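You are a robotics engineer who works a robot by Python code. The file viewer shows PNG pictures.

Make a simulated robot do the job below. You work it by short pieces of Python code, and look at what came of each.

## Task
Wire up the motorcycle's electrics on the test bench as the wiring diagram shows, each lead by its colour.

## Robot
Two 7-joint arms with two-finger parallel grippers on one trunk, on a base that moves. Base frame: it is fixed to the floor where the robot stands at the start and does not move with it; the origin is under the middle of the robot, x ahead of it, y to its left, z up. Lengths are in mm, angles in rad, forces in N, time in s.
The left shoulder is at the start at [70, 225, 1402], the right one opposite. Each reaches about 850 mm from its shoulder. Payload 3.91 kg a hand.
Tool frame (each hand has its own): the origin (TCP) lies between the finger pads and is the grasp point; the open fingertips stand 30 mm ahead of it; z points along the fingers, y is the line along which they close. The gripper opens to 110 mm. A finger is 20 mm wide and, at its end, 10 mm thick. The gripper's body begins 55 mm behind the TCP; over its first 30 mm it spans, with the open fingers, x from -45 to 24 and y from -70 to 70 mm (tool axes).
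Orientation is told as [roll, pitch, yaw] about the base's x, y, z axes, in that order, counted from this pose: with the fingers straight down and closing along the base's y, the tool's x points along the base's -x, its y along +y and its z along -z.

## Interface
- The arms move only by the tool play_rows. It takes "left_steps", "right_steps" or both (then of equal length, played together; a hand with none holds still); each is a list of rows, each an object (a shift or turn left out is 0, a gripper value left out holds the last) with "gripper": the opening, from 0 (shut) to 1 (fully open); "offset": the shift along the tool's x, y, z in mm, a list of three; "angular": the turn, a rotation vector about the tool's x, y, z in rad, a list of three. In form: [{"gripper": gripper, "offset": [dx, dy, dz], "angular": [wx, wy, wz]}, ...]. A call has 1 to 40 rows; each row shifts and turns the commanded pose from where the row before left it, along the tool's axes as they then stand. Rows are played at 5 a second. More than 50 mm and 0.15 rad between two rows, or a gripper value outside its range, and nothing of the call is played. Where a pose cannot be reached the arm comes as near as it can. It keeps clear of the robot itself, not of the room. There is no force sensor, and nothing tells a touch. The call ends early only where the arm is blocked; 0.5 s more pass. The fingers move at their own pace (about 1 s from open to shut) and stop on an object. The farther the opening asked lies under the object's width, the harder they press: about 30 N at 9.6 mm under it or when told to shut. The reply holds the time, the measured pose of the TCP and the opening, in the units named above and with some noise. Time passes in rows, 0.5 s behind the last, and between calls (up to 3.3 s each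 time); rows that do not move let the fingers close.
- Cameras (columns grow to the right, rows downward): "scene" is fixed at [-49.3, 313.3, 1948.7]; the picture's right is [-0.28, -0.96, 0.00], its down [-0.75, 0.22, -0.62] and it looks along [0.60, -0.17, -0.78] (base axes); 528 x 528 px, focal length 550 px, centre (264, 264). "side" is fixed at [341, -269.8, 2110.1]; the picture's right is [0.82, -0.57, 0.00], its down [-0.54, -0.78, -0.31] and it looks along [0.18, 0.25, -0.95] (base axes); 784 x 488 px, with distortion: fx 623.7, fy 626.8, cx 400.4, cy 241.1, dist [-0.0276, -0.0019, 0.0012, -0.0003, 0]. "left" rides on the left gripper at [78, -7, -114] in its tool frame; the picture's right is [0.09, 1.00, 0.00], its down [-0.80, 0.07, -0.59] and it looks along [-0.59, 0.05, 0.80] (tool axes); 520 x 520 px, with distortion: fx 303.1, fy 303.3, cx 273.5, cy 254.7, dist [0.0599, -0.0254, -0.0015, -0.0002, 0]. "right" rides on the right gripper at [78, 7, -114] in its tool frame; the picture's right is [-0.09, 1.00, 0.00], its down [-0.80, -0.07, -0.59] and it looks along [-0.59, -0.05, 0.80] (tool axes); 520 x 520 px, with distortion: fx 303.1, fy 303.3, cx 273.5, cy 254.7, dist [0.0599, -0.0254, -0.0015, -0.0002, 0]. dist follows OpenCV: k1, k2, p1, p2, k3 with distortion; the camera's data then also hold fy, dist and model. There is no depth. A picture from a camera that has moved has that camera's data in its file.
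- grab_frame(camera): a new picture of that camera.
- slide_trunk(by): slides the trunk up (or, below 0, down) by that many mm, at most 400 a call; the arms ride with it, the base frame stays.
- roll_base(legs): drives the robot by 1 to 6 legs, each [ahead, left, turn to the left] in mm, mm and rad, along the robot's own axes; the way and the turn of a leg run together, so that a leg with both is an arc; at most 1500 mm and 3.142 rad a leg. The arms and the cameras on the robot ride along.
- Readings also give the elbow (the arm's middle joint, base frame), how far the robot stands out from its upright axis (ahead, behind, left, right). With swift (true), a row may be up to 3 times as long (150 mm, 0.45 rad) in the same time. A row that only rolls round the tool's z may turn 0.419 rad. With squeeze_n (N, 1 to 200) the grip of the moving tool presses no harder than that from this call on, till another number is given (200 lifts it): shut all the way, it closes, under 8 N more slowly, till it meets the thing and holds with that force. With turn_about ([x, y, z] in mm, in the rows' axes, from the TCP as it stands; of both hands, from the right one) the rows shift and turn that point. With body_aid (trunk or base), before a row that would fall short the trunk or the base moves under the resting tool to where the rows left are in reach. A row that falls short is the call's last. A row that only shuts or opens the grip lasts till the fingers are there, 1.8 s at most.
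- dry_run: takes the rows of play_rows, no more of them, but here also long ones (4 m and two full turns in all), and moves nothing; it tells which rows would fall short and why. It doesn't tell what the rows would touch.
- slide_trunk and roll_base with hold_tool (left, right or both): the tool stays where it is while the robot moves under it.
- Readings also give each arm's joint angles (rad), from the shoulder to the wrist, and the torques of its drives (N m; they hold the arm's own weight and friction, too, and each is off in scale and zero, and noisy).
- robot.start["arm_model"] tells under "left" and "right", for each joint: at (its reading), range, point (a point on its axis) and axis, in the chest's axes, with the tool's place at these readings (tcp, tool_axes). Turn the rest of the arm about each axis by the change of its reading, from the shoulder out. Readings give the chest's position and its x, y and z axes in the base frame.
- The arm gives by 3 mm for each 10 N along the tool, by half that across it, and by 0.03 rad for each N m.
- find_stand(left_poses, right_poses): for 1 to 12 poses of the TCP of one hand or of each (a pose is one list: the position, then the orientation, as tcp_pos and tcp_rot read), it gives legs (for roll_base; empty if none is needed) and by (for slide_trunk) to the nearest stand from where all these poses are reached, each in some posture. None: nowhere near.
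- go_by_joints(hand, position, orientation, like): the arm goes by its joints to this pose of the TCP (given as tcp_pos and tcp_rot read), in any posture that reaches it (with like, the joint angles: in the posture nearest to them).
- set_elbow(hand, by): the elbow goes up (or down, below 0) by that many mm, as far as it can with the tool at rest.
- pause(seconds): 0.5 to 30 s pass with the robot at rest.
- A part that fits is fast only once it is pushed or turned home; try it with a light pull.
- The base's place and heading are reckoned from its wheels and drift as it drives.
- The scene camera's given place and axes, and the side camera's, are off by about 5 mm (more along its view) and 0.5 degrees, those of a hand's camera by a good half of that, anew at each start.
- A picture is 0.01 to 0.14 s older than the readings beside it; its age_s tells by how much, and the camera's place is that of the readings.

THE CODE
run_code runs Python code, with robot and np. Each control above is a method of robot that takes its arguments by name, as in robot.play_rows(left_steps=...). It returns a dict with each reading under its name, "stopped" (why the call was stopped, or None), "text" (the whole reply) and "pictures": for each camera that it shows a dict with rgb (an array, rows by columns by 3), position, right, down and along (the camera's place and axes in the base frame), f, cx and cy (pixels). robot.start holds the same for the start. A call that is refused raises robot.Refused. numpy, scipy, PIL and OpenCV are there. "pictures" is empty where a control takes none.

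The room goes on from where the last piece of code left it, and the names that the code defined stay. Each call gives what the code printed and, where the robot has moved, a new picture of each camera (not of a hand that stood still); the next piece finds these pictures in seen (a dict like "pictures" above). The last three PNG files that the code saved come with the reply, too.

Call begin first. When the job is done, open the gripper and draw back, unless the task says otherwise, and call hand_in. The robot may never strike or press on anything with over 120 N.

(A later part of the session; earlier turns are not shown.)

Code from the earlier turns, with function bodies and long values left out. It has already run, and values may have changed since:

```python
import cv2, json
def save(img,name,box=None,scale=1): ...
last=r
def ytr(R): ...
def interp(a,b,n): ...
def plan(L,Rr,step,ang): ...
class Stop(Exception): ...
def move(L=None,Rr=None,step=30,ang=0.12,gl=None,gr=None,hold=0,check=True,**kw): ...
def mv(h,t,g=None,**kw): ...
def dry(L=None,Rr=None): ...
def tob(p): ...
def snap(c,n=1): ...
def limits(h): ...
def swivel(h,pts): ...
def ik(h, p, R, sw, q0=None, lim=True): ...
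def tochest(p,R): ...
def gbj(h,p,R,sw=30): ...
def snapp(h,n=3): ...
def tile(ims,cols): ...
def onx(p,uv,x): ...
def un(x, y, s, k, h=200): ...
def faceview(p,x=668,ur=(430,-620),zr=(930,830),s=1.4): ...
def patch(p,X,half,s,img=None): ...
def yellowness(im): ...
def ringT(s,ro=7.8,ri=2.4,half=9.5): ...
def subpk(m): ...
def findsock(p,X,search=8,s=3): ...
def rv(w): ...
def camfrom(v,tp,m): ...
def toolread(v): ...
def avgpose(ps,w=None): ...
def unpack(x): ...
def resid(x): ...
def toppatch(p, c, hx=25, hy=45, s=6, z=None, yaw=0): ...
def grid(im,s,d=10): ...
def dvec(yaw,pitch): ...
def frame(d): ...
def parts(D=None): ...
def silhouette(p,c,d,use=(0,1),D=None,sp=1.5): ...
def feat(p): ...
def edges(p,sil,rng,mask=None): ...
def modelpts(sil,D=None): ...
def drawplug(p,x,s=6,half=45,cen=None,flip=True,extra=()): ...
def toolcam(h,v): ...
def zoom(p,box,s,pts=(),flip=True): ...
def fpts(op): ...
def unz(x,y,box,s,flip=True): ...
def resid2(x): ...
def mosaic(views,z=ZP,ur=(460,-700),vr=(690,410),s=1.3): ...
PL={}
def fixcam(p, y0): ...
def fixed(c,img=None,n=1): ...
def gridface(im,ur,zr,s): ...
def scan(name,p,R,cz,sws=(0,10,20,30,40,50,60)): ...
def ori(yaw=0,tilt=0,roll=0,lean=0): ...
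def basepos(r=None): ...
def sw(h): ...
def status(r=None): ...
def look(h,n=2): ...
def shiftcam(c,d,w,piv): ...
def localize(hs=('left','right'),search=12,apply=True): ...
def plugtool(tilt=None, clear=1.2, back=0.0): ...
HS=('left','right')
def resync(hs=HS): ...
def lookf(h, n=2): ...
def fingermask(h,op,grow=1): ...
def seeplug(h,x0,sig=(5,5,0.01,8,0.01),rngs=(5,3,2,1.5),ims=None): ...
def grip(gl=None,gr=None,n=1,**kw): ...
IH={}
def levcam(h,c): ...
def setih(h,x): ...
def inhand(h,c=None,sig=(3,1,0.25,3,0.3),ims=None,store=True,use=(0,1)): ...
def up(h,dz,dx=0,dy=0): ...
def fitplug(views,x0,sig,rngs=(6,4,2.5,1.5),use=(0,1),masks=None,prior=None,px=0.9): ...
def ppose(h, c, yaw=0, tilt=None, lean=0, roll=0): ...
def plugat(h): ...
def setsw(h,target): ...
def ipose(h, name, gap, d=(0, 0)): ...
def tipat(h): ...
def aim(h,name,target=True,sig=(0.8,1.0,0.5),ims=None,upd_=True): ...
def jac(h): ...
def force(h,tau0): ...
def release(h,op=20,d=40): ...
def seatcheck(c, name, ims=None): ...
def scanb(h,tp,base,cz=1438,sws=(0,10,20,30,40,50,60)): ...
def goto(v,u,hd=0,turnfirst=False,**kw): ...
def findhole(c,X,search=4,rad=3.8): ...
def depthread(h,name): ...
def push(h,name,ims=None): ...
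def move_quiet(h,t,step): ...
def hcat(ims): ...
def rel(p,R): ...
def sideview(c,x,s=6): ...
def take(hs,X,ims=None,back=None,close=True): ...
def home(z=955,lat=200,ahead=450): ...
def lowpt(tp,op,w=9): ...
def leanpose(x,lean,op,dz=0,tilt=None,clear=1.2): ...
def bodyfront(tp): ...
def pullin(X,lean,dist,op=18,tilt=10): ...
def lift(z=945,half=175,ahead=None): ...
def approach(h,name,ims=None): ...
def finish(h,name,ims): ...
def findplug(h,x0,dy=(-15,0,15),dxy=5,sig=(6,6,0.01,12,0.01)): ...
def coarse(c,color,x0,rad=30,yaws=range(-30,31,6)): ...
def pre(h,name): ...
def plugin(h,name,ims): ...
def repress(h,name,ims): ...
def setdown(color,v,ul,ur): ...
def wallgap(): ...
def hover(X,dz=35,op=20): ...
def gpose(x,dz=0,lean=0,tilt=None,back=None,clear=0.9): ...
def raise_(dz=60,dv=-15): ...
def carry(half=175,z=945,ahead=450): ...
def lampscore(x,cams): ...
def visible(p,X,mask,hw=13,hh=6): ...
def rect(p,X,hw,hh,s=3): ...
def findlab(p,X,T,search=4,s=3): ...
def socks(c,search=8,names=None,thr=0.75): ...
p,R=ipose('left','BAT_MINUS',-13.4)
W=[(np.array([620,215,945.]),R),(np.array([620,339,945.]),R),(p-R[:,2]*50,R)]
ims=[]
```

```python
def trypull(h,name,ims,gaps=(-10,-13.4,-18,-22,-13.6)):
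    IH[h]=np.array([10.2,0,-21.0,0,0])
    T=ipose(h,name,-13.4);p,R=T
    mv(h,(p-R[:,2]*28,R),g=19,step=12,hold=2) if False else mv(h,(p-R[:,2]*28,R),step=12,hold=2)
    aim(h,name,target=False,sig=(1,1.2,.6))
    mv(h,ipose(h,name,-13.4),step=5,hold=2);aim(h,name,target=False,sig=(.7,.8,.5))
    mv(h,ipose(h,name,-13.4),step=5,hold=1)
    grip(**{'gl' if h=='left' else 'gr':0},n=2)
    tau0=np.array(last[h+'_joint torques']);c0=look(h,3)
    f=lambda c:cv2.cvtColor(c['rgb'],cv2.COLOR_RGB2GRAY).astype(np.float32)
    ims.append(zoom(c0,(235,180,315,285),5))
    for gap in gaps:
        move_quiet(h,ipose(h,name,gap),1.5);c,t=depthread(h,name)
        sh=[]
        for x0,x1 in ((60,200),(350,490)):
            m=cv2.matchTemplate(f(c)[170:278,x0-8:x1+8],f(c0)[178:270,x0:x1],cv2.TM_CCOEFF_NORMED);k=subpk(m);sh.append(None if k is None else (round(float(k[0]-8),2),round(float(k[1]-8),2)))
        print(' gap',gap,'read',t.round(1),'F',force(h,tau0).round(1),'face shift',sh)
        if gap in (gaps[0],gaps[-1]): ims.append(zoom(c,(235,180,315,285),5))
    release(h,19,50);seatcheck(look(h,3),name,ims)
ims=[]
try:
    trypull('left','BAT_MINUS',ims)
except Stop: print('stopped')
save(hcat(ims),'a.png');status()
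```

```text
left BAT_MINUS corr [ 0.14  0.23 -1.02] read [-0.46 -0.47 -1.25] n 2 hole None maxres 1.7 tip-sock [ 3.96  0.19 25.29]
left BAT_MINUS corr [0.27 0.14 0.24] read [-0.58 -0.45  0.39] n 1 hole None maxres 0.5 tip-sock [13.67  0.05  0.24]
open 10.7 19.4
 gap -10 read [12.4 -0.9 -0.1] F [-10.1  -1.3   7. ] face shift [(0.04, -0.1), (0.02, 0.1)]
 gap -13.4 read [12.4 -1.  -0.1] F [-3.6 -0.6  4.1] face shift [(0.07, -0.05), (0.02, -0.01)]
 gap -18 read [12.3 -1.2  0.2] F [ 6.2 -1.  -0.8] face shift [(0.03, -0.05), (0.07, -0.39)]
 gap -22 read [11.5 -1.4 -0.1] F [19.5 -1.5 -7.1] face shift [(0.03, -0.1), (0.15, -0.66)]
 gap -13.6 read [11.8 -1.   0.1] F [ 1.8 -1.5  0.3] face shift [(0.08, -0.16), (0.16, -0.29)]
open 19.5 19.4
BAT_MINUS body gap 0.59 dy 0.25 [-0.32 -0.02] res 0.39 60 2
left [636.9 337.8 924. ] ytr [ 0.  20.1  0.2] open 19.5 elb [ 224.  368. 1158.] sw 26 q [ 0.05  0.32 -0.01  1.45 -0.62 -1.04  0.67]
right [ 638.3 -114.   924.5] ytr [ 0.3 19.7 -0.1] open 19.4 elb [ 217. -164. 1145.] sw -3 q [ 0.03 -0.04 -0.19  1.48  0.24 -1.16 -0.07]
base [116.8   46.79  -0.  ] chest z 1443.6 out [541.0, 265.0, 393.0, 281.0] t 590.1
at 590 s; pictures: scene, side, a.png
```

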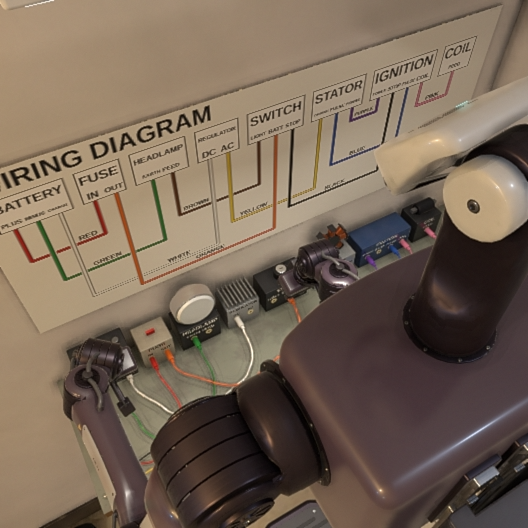

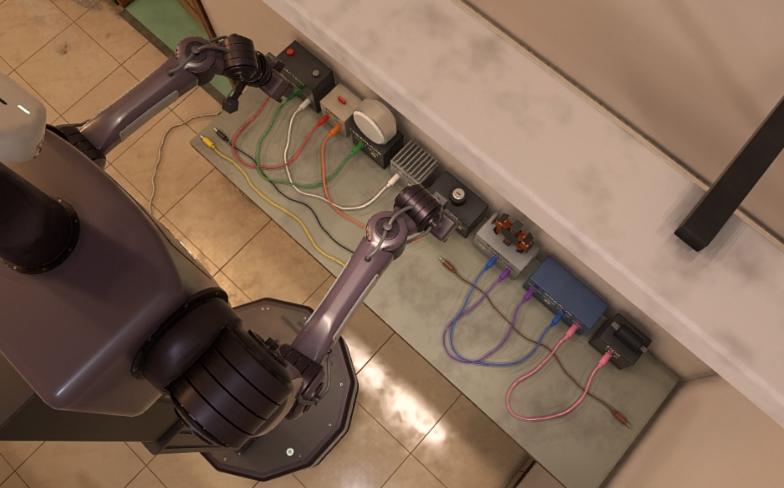

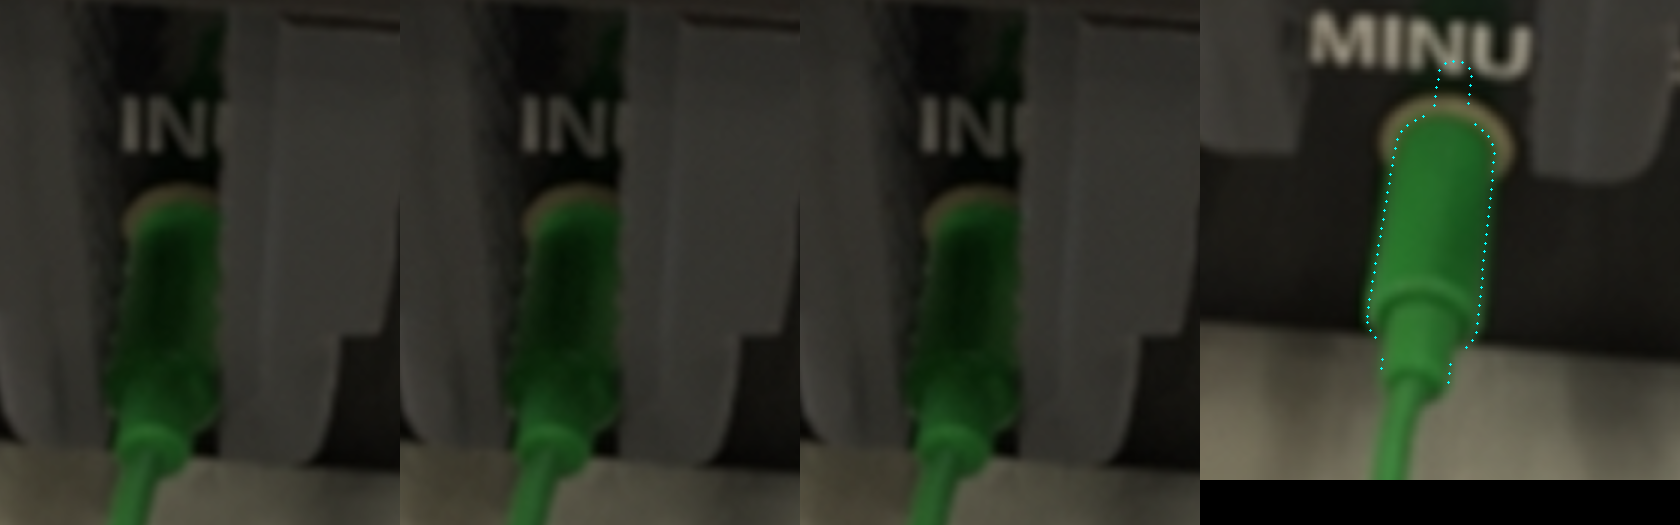

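```python
try:
    move(L=[([590,330,955],ori(0,23)),rel([450,200,955],ori(15,25))],Rr=[([590,-113,955],ori(0,23)),rel([450,-170,955],ori(-15,25))],step=25)
    setsw('right',16)
    status()
    goto(125,-150,0);wallgap()
    localize(search=16);localize(search=5)
    status();wallgap()
except Stop: print('stopped')
save(mosaic([fixed('side')]),'a.png')
print(PL['brown',0],PL['brown',1])
```

```text
setsw right dz 7.0 [-0.14  0.28 -0.49  1.8   0.4  -1.21  0.42] 0.0 0.68
 now 12 [472.0, 265.0, 422.0, 349.0]
left [567.  243.4 954.8] ytr [14.9 25.   0.1] open 19.5 elb [ 172.  393. 1167.] sw 29 q [-0.14  0.45 -0.43  1.84 -0.04 -1.2   0.88]
right [ 566.6 -125.3  954.7] ytr [-15.   24.8  -0.2] open 19.4 elb [ 161. -233. 1150.] sw 12 q [-0.16  0.22 -0.46  1.79  0.51 -1.19  0.27]
base [116.8   46.79  -0.  ] chest z 1443.4 out [472.0, 265.0, 422.0, 349.0] t 592.7
wall gap 189
loc [ 0.81  3.37 -2.06] n [8, 5] hand z [-0.23  0.53] max res 1.4
loc [-0.    0.04 -0.11] n [7, 5] hand z [-0.22  0.48] max res 1.5
left [575.2  48.5 956.1] ytr [15.2 25.   0.1] open 19.5 elb [ 180.  201. 1170.] sw 28 q [-0.14  0.45 -0.43  1.84 -0.04 -1.2   0.88]
right [ 576.4 -321.4  954.2] ytr [-15.   24.8  -0.3] open 19.4 elb [ 169. -429. 1149.] sw 11 q [-0.16  0.22 -0.46  1.79  0.51 -1.2   0.26]
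base [ 131.18 -147.97   -0.01] chest z 1444.0 out [472.0, 265.0, 421.0, 349.0] t 594.9
wall gap 193
[ 606.13 -184.2   825.45   89.48   -0.  ] [ 600.65 -644.4   825.45  -90.69   -0.  ]
at 595 s; pictures: scene, right, left, side, a.png
```

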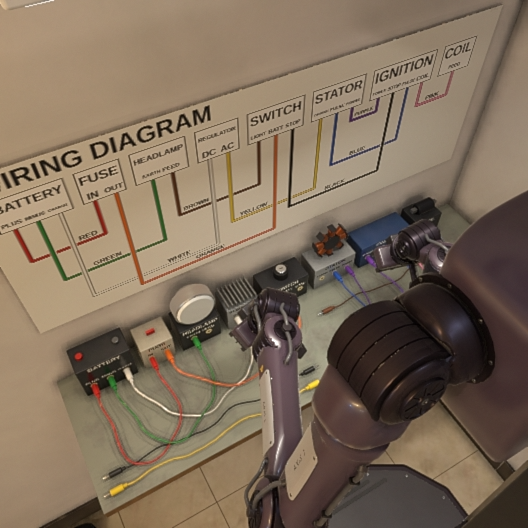

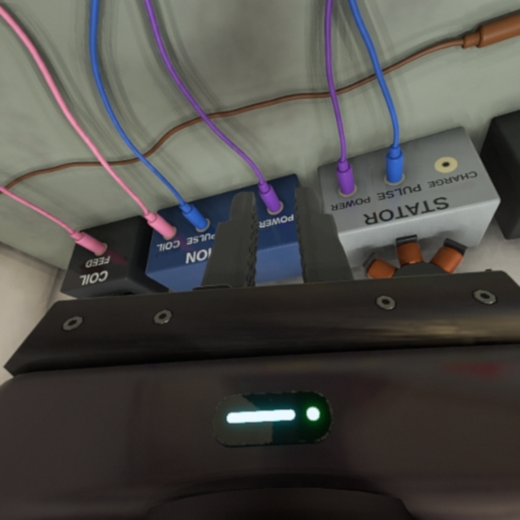

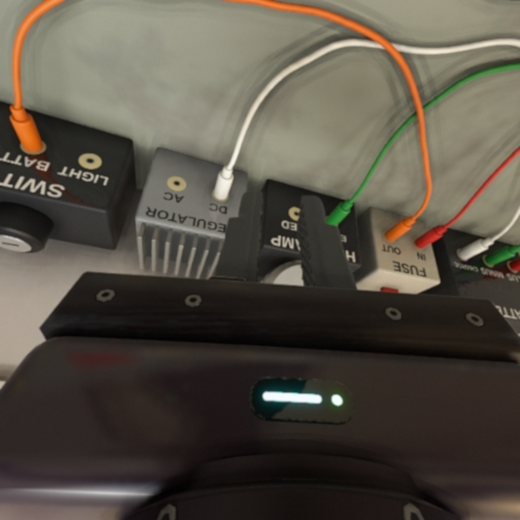

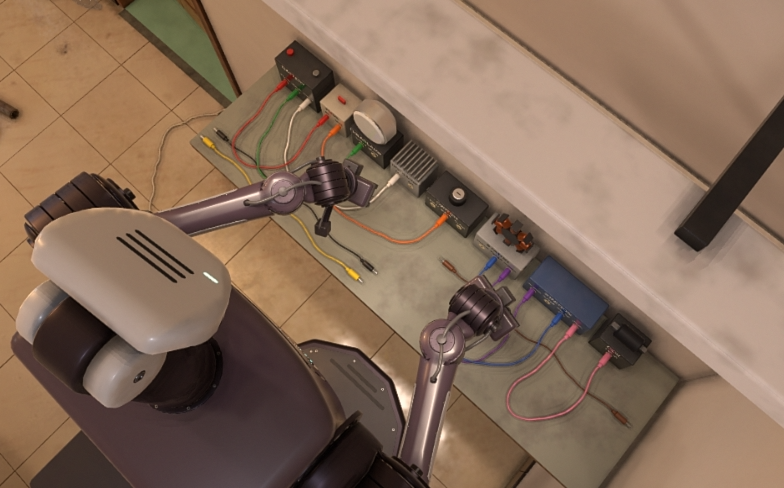

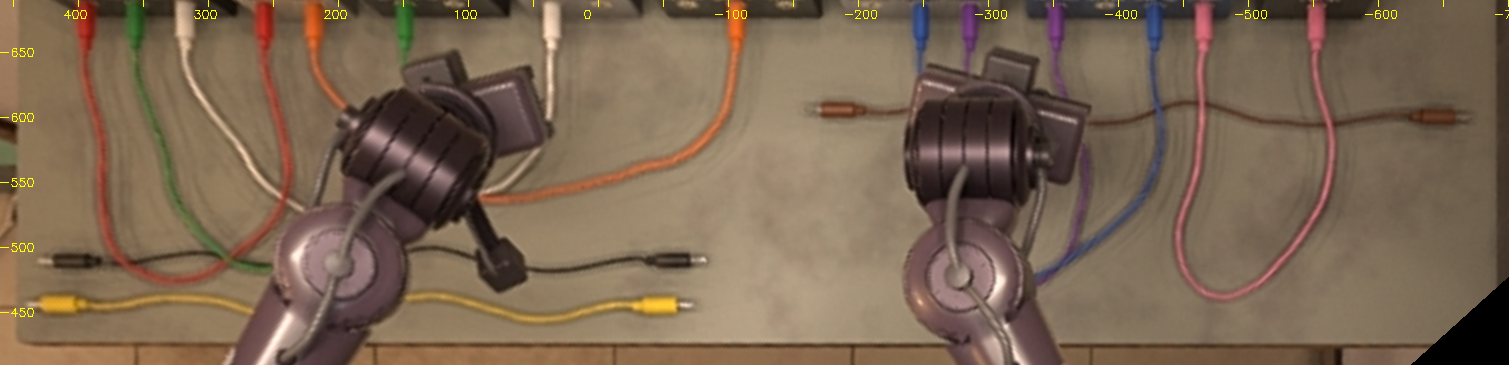

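```python
try:
    goto(140,-245,0);wallgap()
    localize(search=16);localize(search=5)
    status();wallgap()
    X=[PL['brown',0].copy(),PL['brown',1].copy()]
    wp=[[],[]]
    for k,h in enumerate(HS):
        sg=1-2*k
        wp[k]=[(np.array([X[k][0]-30,max(X[k][1]-sg*12,-540),915.]),ori(sg*45,22,0,12)),gpose(X[k],30,8)]
        if k==1 and X[k][1]<-560: wp[k].insert(1,gpose(np.r_[X[k][0],max(X[k][1],-580),X[k][2:]],50,10))
    wp[0].insert(1,gpose(X[0],50,10))
    for k in (0,1): wp[k].append(gpose(X[k],0))
    for k in (0,1): print([ (w[0].round(0),np.round(ytr(w[1]))) for w in wp[k]])
    r=dry(L=wp[0],Rr=wp[1])
except Stop: print('stopped')
```

```text
wall gap 92
loc [ 0.67  0.01 -1.56] n [8, 4] hand z [-0.34 -0.57] max res 1.2
loc [-0.    0.01 -0.02] n [7, 4] hand z [-0.34 -0.58] max res 1.2
left [582.5 -47.2 955.5] ytr [15.7 25.   0.2] open 19.5 elb [ 185.  100. 1170.] sw 29 q [-0.14  0.45 -0.44  1.84 -0.04 -1.2   0.88]
right [ 588.1 -415.   954.2] ytr [-14.4  24.8  -0.2] open 19.4 elb [ 181. -529. 1149.] sw 11 q [-0.16  0.22 -0.46  1.79  0.51 -1.19  0.26]
base [ 140.74 -248.58    0.01] chest z 1444.4 out [472.0, 265.0, 421.0, 349.0] t 596.7
wall gap 92
[(array([ 576., -196.,  915.]), array([44., 31., -8.])), (array([ 601., -194.,  902.]), array([ 89.,  20., -10.])), (array([ 602., -194.,  882.]), array([89., 20., -8.])), (array([ 606., -194.,  852.]), array([89., 20.,  0.]))]
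[(array([ 571., -540.,  915.]), array([-44.,  31.,   8.])), (array([ 596., -570.,  902.]), array([-91.,  20.,  10.])), (array([ 597., -634.,  882.]), array([-91.,  20.,   8.])), (array([ 601., -634.,  852.]), array([-91.,  20.,   0.]))]
every row is in reach
at 597 s; pictures: scene, right, left, side
```

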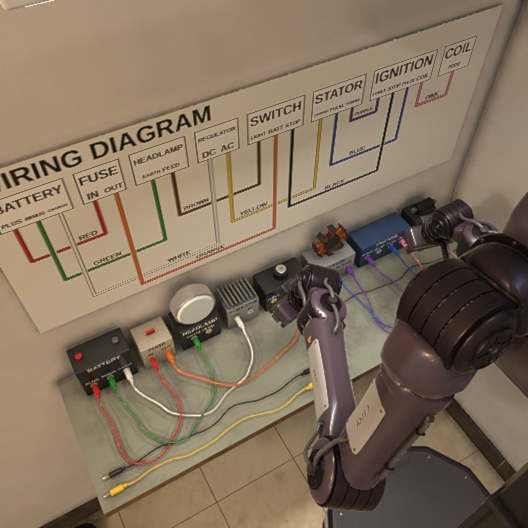

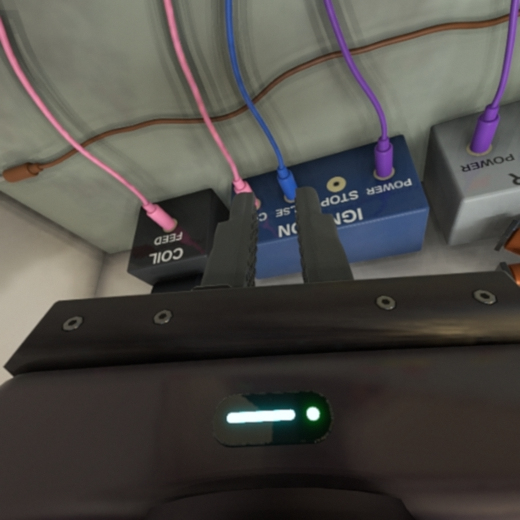

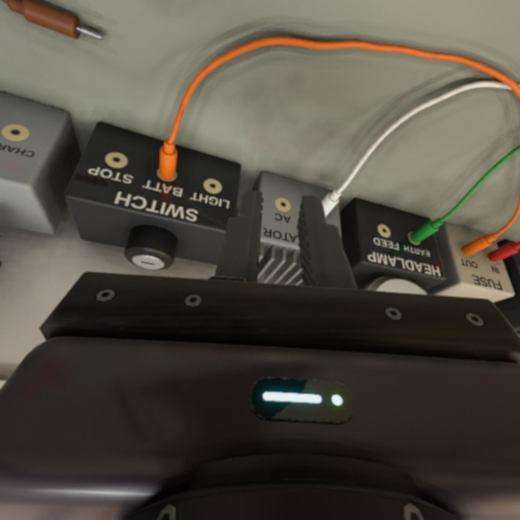

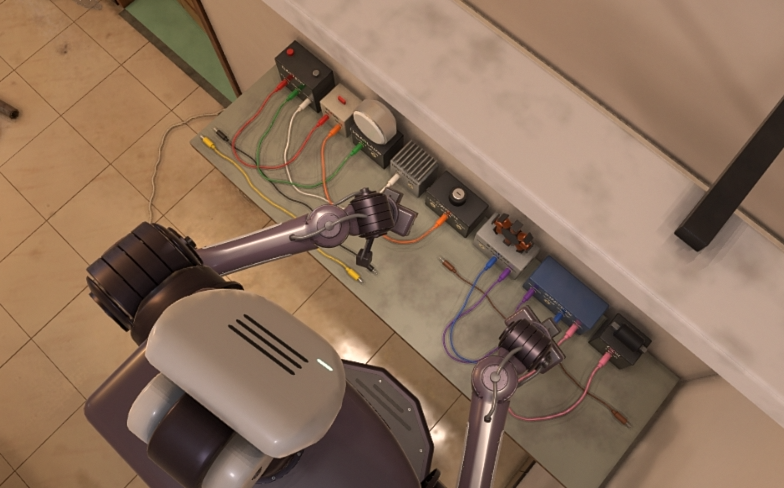

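```python
ims=[]
try:
    for i in range(3):
        move(L=wp[0][i],Rr=wp[1][i],gl=18,gr=18,hold=2 if i==2 else 0,step=20)
        print(i,'sw',round(sw('right')));g=wallgap()
        if g<30: raise Stop()
    Xs={h:seeplug(h,X[k],rngs=(7,5,3,2,1.5),ims=ims) for k,h in enumerate(HS)}
except Stop: print('stopped')
status()
if ims: save(hcat(ims),'a.png')
```

```text
0 sw 7
wall gap 107
1 sw -3
wall gap 95
2 sw -2
wall gap 30
stopped
left [ 603.6 -192.8  881.1] ytr [89.5 19.9 -8. ] open 18.4 elb [ 314.  -66. 1168.] sw 8 q [ 0.32 -0.1  -0.89  0.99  0.85 -1.38  1.61]
right [ 592.7 -633.5  881.3] ytr [-90.8  19.8   8.3] open 18.2 elb [ 244. -475. 1144.] sw -2 q [ 0.06 -0.    0.14  1.33  0.76 -1.07  0.75]
base [ 140.71 -248.36    0.01] chest z 1443.3 out [514.0, 265.0, 285.0, 412.0] t 603.6
at 604 s; pictures: scene, right, left, side
```

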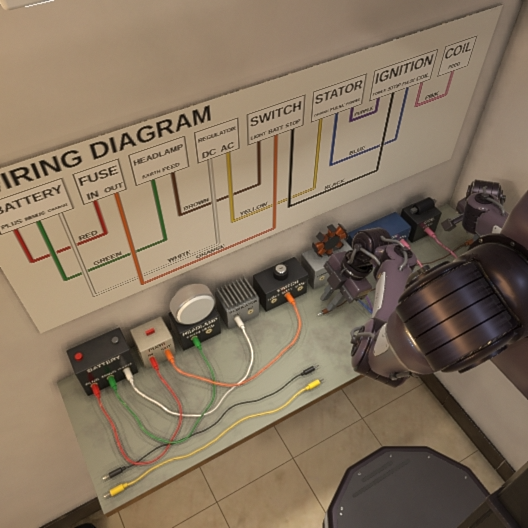

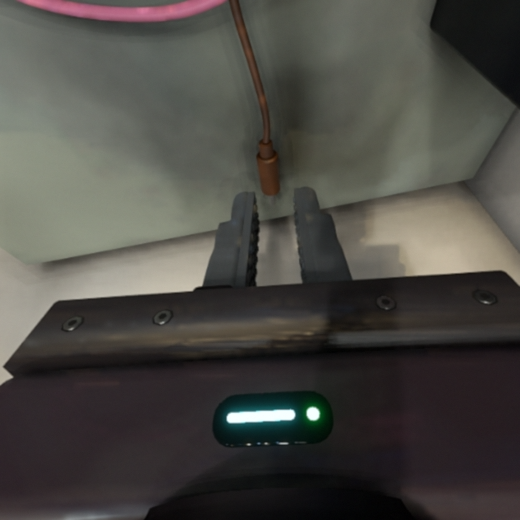

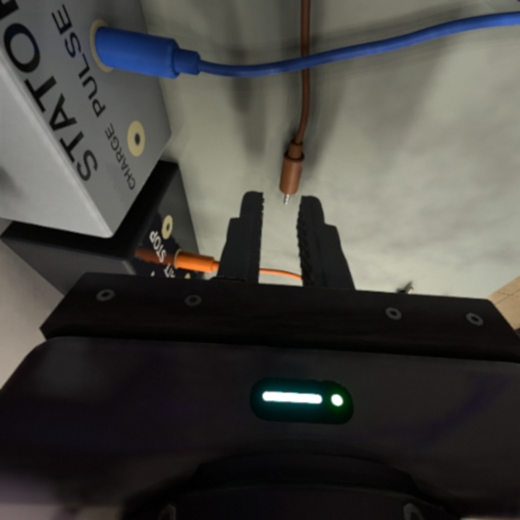

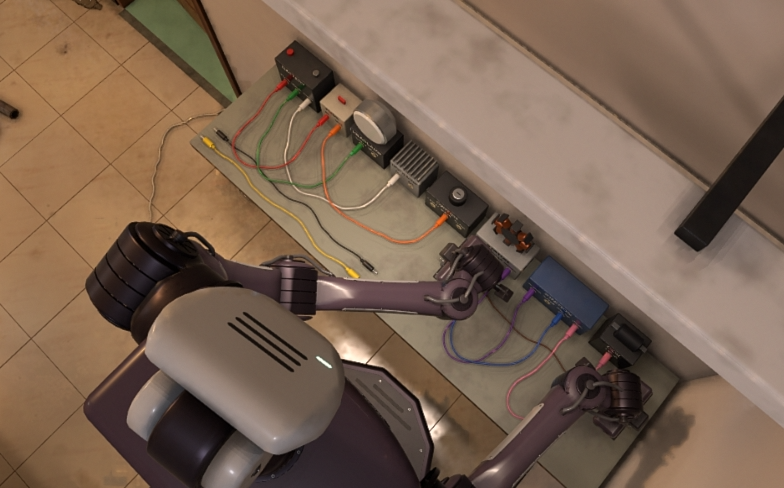

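```python
ims=[]
try:
    Xs={h:seeplug(h,X[k],rngs=(7,5,3,2,1.5),ims=ims) for k,h in enumerate(HS)}
    print(Xs)
except Stop: print('stopped')
if ims: save(hcat(ims),'a.png')
```

```text
left plug [ 605.31 -185.21  825.45   89.05   -0.  ] res 0.14 n 71 moved [-0.82 -1.02 -0.43]
right plug [ 600.35 -645.66  825.45  -90.87   -0.  ] res 0.25 n 72 moved [-0.3  -1.27 -0.18]
{'left': array([ 605.31, -185.21,  825.45,   89.05,   -0.  ]), 'right': array([ 600.35, -645.66,  825.45,  -90.87,   -0.  ])}
at 604 s; pictures: a.png
```

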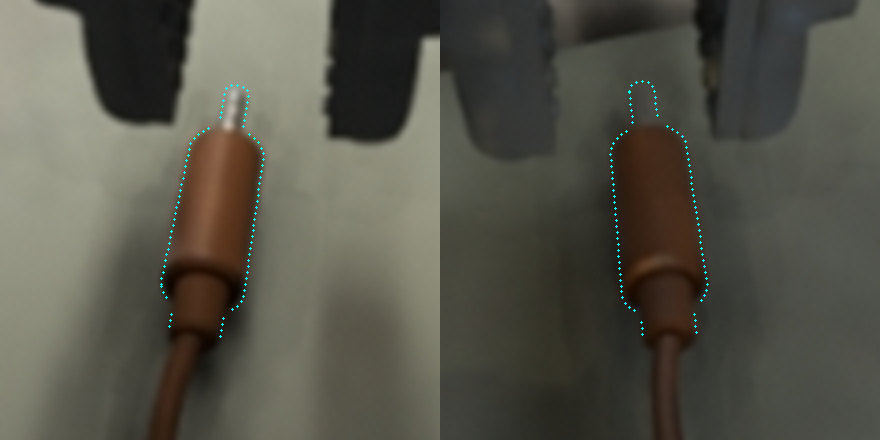

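```python
ims=[]
try:
    Xt=take(HS,Xs,ims)
    wallgap()
except Stop: print('stopped')
status()
if ims: save(hcat(ims),'a.png')
```

```text
left plug [ 605.9  -184.51  825.45   89.28   -0.  ] res 0.08 n 69 moved [0.59 0.71 0.22]
right plug [ 600.31 -645.92  825.45  -90.89   -0.  ] res 0.45 n 73 moved [-0.05 -0.26 -0.02]
left plug [ 605.68 -184.63  825.45   89.2    -0.  ] res 0.17 n 68 moved [-0.22 -0.12 -0.08]
  corner above bench 1.2 IH [  9.93   0.22 -26.8   -0.05  -0.03]
right plug [ 599.92 -645.6   825.45  -90.21   -0.  ] res 0.39 n 73 moved [-0.39  0.33  0.68]
  corner above bench 0.9 IH [  9.91  -0.79 -26.54   0.65   0.02]
open 10.5 10.1
left inhand [ 10.42   0.28 -26.82   0.09  -0.03] res 0.47 n 54 chg [ 0.48  0.28 -0.02  0.09 -0.01]
right inhand [ 10.43  -0.36 -26.54  -1.15   0.01] res 0.44 n 70 chg [ 0.52 -0.36  0.   -1.15 -0.01]
wall gap 28
left [ 605.2 -195.9  851.1] ytr [89.1 20.1 -0.2] open 10.5 elb [ 336.  -70. 1176.] sw 13 q [ 0.39 -0.12 -0.81  0.83  0.34 -1.42  1.99]
right [ 601.5 -635.8  852. ] ytr [-90.8  19.9  -0.1] open 10.1 elb [ 289. -484. 1153.] sw -2 q [ 0.2   0.04  0.09  1.06  0.79 -1.11  0.76]
base [ 140.71 -248.36    0.01] chest z 1444.1 out [523.0, 265.0, 284.0, 414.0] t 608.2
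at 608 s; pictures: scene, right, left, side, a.png
```

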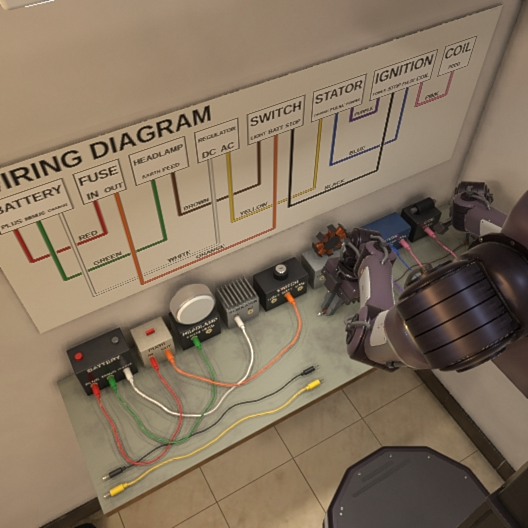

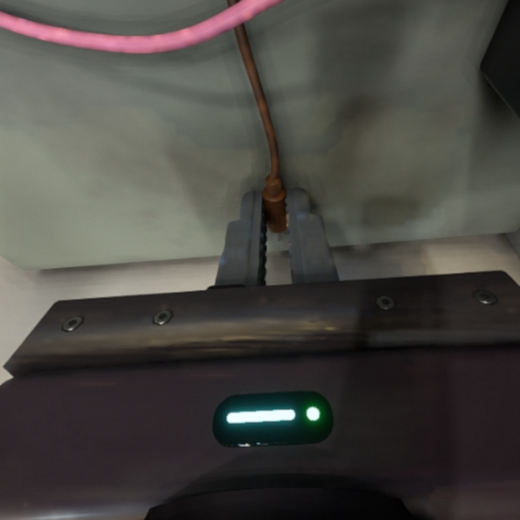

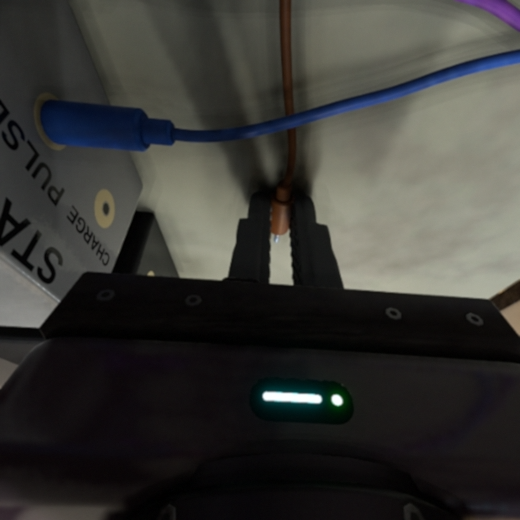

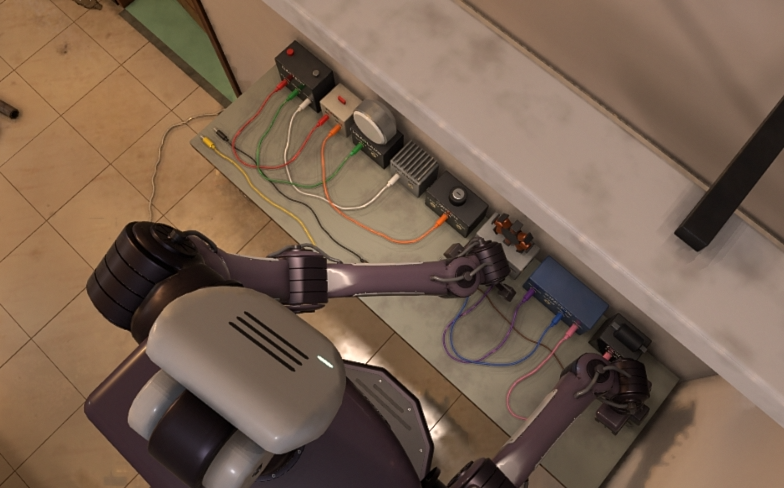

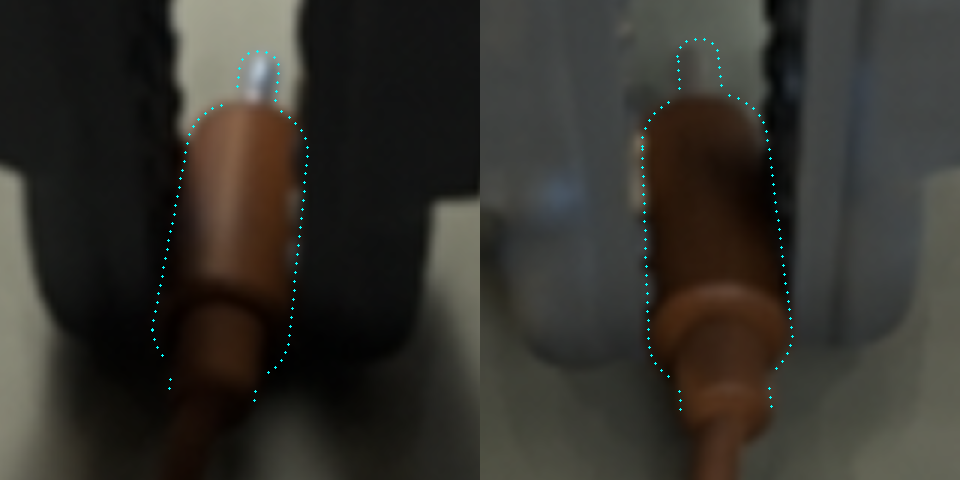

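```python
try:
    raise_(32,-35)
    wallgap()
    b=basepos();goto(b[0]-95,b[1]+4,0)
    wallgap()
except Stop: print('stopped')
status();print(plugat('left'),plugat('right'))
save(mosaic([fixed('side')]),'a.png')
```

```text
wall gap 34
wall gap 38
left [ 468.4 -195.7  883. ] ytr [ 85.5  20.7 -11.9] open 10.5 elb [ 211.   -1. 1159.] sw 25 q [ 0.29  0.12 -1.11  1.25  0.54 -1.47  2.06]
right [ 462.  -627.5  885.1] ytr [-86.4  20.7  11.9] open 10.3 elb [  98. -451. 1147.] sw -3 q [-0.12 -0.07  0.2   1.51  0.64 -0.99  0.72]
base [  45.   -244.29    0.  ] chest z 1443.3 out [468.0, 265.0, 318.0, 408.0] t 612.1
[ 474.16 -184.67  857.04] [ 468.06 -638.59  858.99]
at 612 s; pictures: scene, right, left, side, a.png
```

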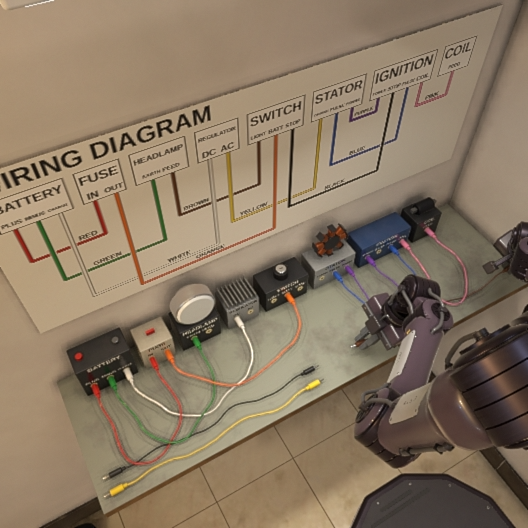

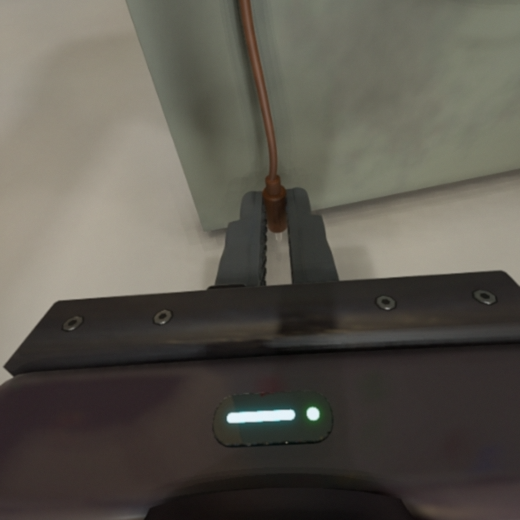

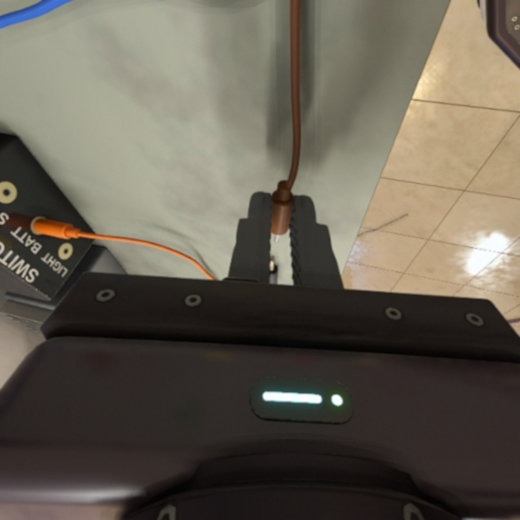

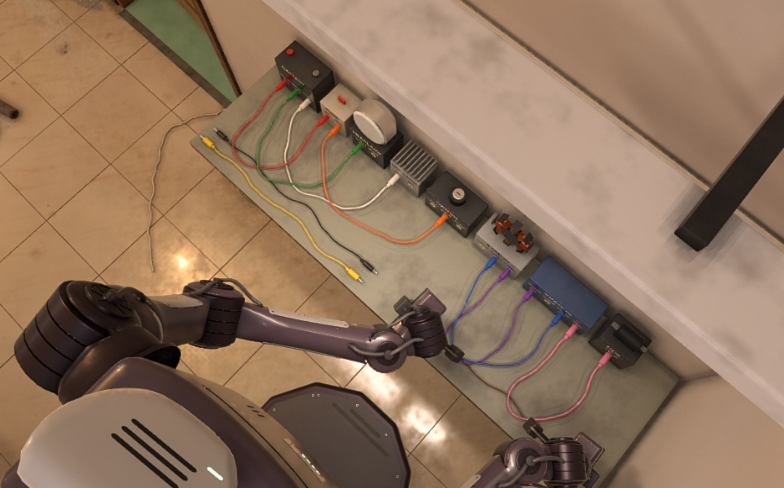

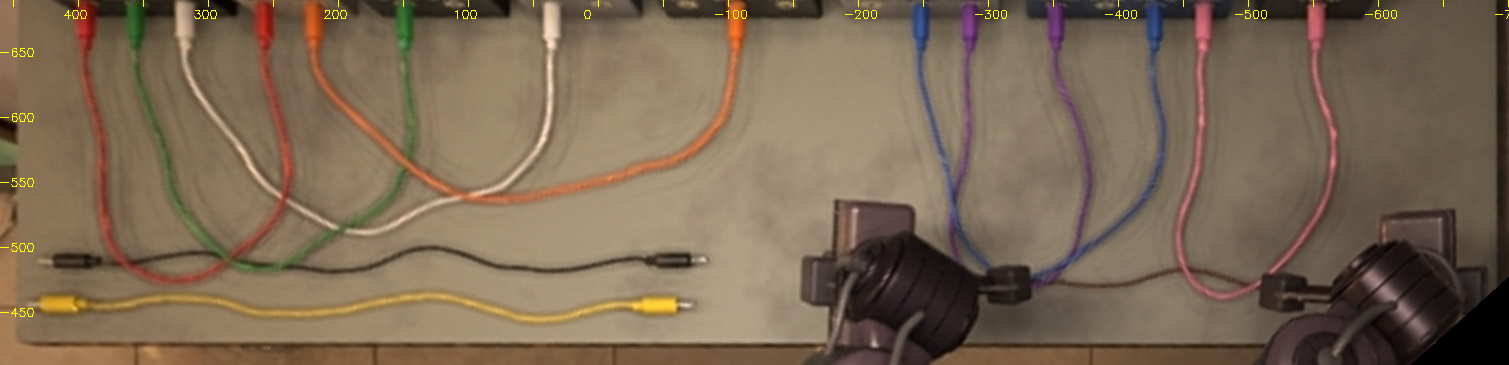

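```python
try:
    b=basepos();goto(b[0]-75,b[1]+20,0)
    wallgap()
except Stop: print('stopped')
status();print(plugat('left'),plugat('right'))
save(mosaic([fixed('side')]),'a.png')
```

```text
wall gap 58
left [ 393.5 -173.9  883.8] ytr [ 85.5  20.7 -11.9] open 10.3 elb [ 135.   22. 1160.] sw 25 q [ 0.29  0.12 -1.12  1.25  0.54 -1.47  2.06]
right [ 385.3 -606.1  884.9] ytr [-86.3  20.9  12. ] open 10.3 elb [  23. -430. 1142.] sw -3 q [-0.12 -0.07  0.2   1.51  0.64 -0.99  0.72]
base [ -29.29 -223.87    0.  ] chest z 1443.7 out [467.0, 265.0, 319.0, 408.0] t 614.2
[ 399.23 -162.91  857.84] [ 391.51 -617.3   858.83]
at 615 s; pictures: scene, right, left, side, a.png
```

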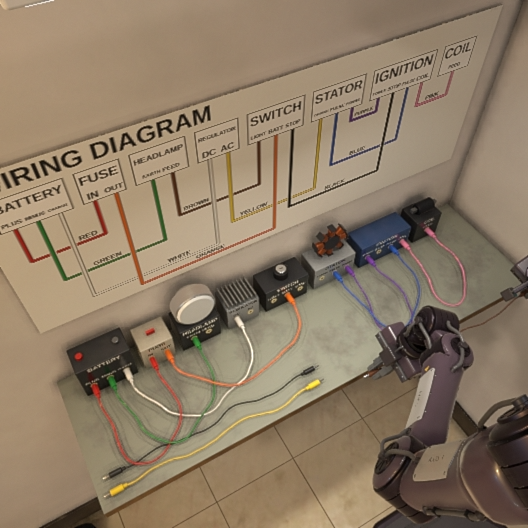

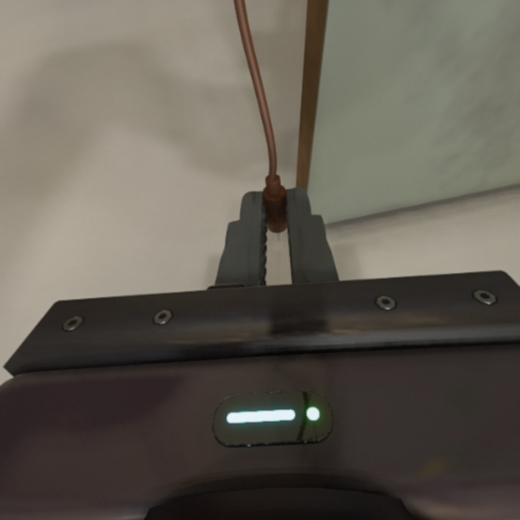

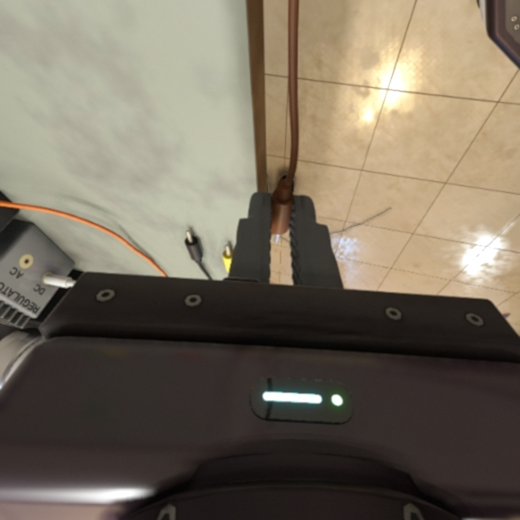

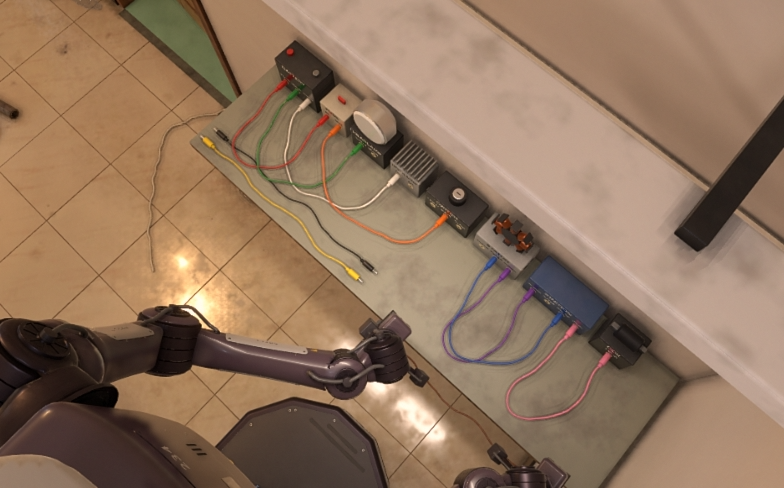

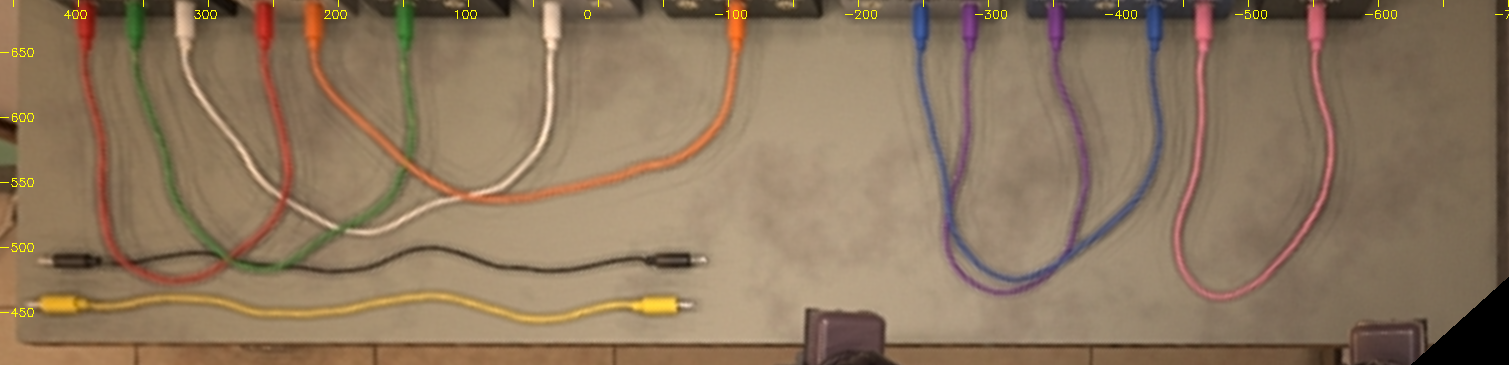

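```python
ims=[]
try:
    carry()
    wallgap();status()
    goto(-20,10,0)
    setsw('right',24)
    goto(122,15,0)
    localize(search=16);localize(search=5)
    for h in HS: inhand(h,sig=(1,0.5,0.2,0.4,0.2),ims=ims)
except Stop: print('stopped')
status();print(plugat('left'),plugat('right'))
if ims: save(hcat(ims),'a.png')
```

```text
wall gap 142
left [410.2 -54.3 969.6] ytr [15.1 24.9 -0.2] open 10.4 elb [  49.  147. 1180.] sw 35 q [-0.01  0.55 -0.59  1.87 -0.25 -1.27  1.24]
right [ 409.  -394.   970.9] ytr [-15.1  24.8   0.1] open 10.1 elb [   2. -483. 1148.] sw 6 q [-0.19  0.14 -0.43  1.84  0.69 -1.2   0.04]
base [ -28.91 -223.98    0.  ] chest z 1443.3 out [465.0, 265.0, 449.0, 324.0] t 619.4
setsw right dz 16.7 [-0.13  0.41 -0.51  1.88  0.17 -1.27  0.72] 0.0 0.64
 now 21 [465.0, 265.0, 449.0, 394.0]
loc [-0.29 -8.11 -6.24] n [7, 8] hand z [-0.58  0.07] max res 1.6
loc [ 0.01 -0.02  0.03] n [7, 8] hand z [-0.59  0.08] max res 1.7
left inhand [ 10.29   0.33 -26.86   0.3   -0.05] res 0.69 n 67 chg [-0.13  0.05 -0.04  0.2  -0.01]
right inhand [ 10.53  -0.15 -26.55  -1.13  -0.01] res 0.38 n 74 chg [ 0.1   0.21 -0.02  0.02 -0.01]
left [561.2 174.7 970. ] ytr [15.  24.9 -0.2] open 10.4 elb [ 202.  380. 1181.] sw 35 q [-0.01  0.55 -0.59  1.87 -0.25 -1.27  1.24]
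right [ 560.3 -165.7  969.4] ytr [-15.3  24.8   0.1] open 10.1 elb [ 159. -311. 1158.] sw 20 q [-0.15  0.35 -0.5   1.87  0.31 -1.26  0.55]
base [120.7    5.09  -0.  ] chest z 1443.6 out [466.0, 265.0, 449.0, 392.0] t 624.8
[572.96 178.87 944.33] [ 572.89 -169.86  943.62]
at 625 s; pictures: scene, right, left, side, a.png
```

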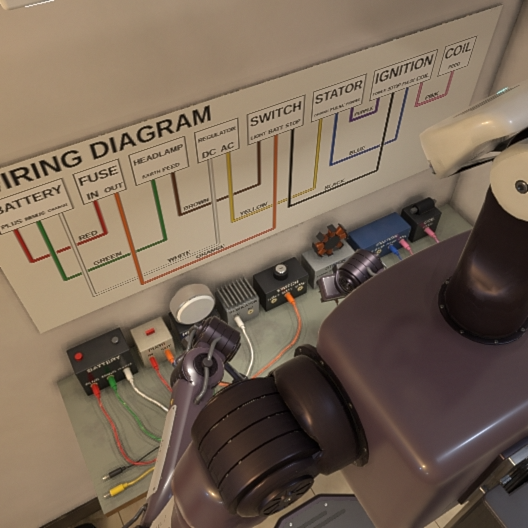

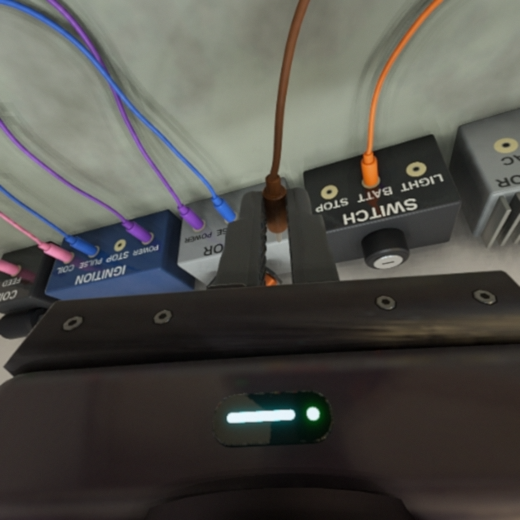

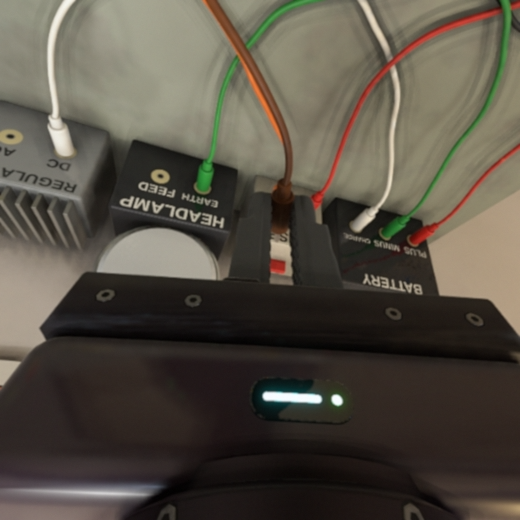

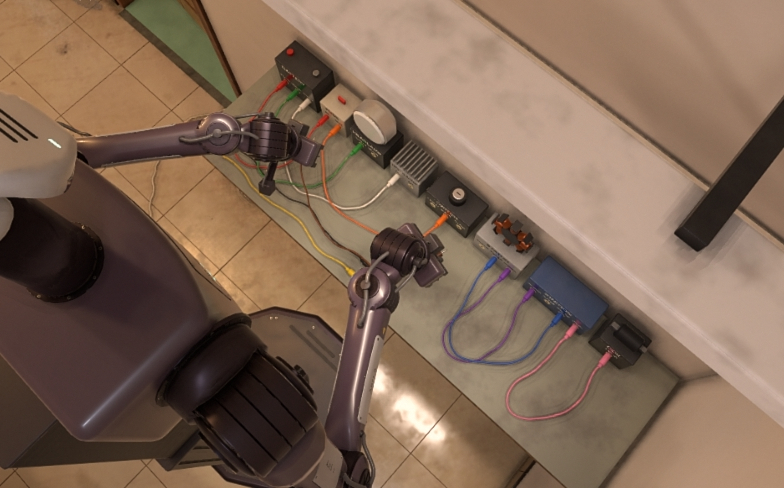

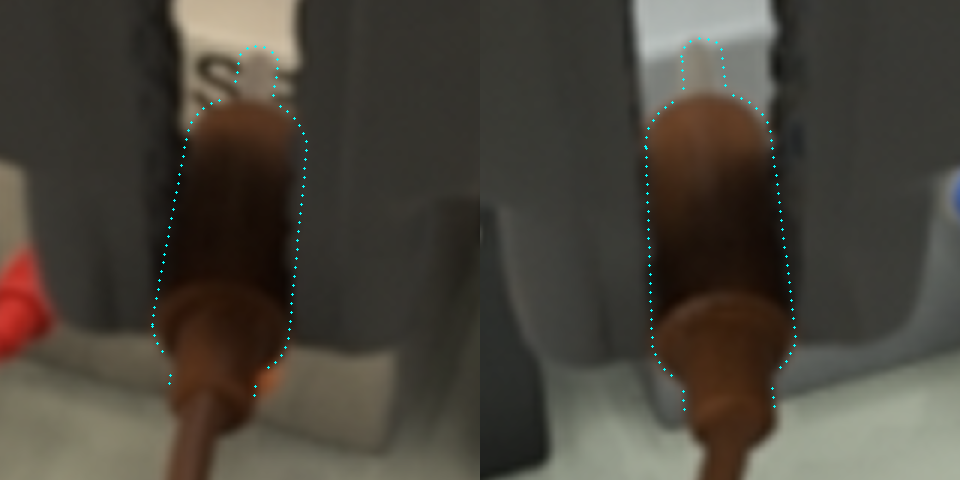

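```python
ims=[]
try:
    move(L=pre('left','HL_FEED'),Rr=[ppose('right',[585,-190,950],-10,tilt=24),ppose('right',[590,-195,945],-5,tilt=23)],step=15,hold=2)
    plugin('left','HL_FEED',ims)
except Stop: print('stopped')
status()
if ims: save(hcat(ims),'a.png')
```

```text
left inhand [ 10.32   0.35 -26.87   0.15  -0.04] res 0.50 n 65 chg [ 0.04  0.02 -0.01  0.15  0.  ]
left HL_FEED corr [-0.9  -0.92  0.34] read [-2.49 -0.81 -0.1 ] n 2 hole 0.94 maxres 0.8 tip-sock [-20.82  -1.02   0.39]
left HL_FEED corr [ 0.22  0.13 -0.32] read [-0.64  0.49 -0.49] n 4 hole 0.85 maxres 0.6 tip-sock [-9.78  0.23 -0.32]
left HL_FEED corr [-0.12  0.5  -0.16] read [-0.91  1.2   0.31] n 4 hole 0.85 maxres 0.9 tip-sock [-7.12  0.6  -0.15]
left HL_FEED corr [ 0.03 -0.12  0.29] read [-1.2   1.07  0.57] n 3 hole None maxres 1.0 tip-sock [-2.98 -0.29  0.29]
 gap -0.5 depth 1.2 side [-1.3  0.4] F [ 2.  -1.4 -2.2] slip -0.1
 gap -6.0 depth 4.8 side [ 0.3 -1.2] F [ 6.8 -2.2 -2.6] slip -0.2
 gap -13.0 depth 8.4 side [-0.3 -0.3] F [12.7 -2.3 -5.3] slip -0.3
 gap -19.0 depth 13.4 side [0.1 0.4] F [14.3 -3.3 -5.8] slip -1.1
 gap -21.0 depth 13.8 side [0.3 0.2] F [19.4 -3.8 -8.4] slip -1.1
 gap -14.7 depth 12.8 side [-0.3 -0.1] F [ 6.4 -2.1 -2.1] slip -1.0
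open 19.0 10.1
HL_FEED body gap -2.65 dy 0.05 [-0.04  0.02] res 0.49 61 5
left [639.6  99.  925. ] ytr [-0.5 19.9 -0.3] open 19.0 elb [ 286.  303. 1166.] sw 30 q [ 0.28  0.27 -0.63  1.4  -0.43 -1.14  1.05]
right [ 577.3 -192.4  970.6] ytr [-5.4 23.2  0.1] open 10.1 elb [ 144. -269. 1152.] sw 11 q [-0.2   0.19 -0.2   1.86 -0.01 -1.23  0.36]
base [120.7    5.09  -0.  ] chest z 1443.5 out [543.0, 265.0, 369.0, 338.0] t 638.8
at 639 s; pictures: scene, right, left, side, a.png
```

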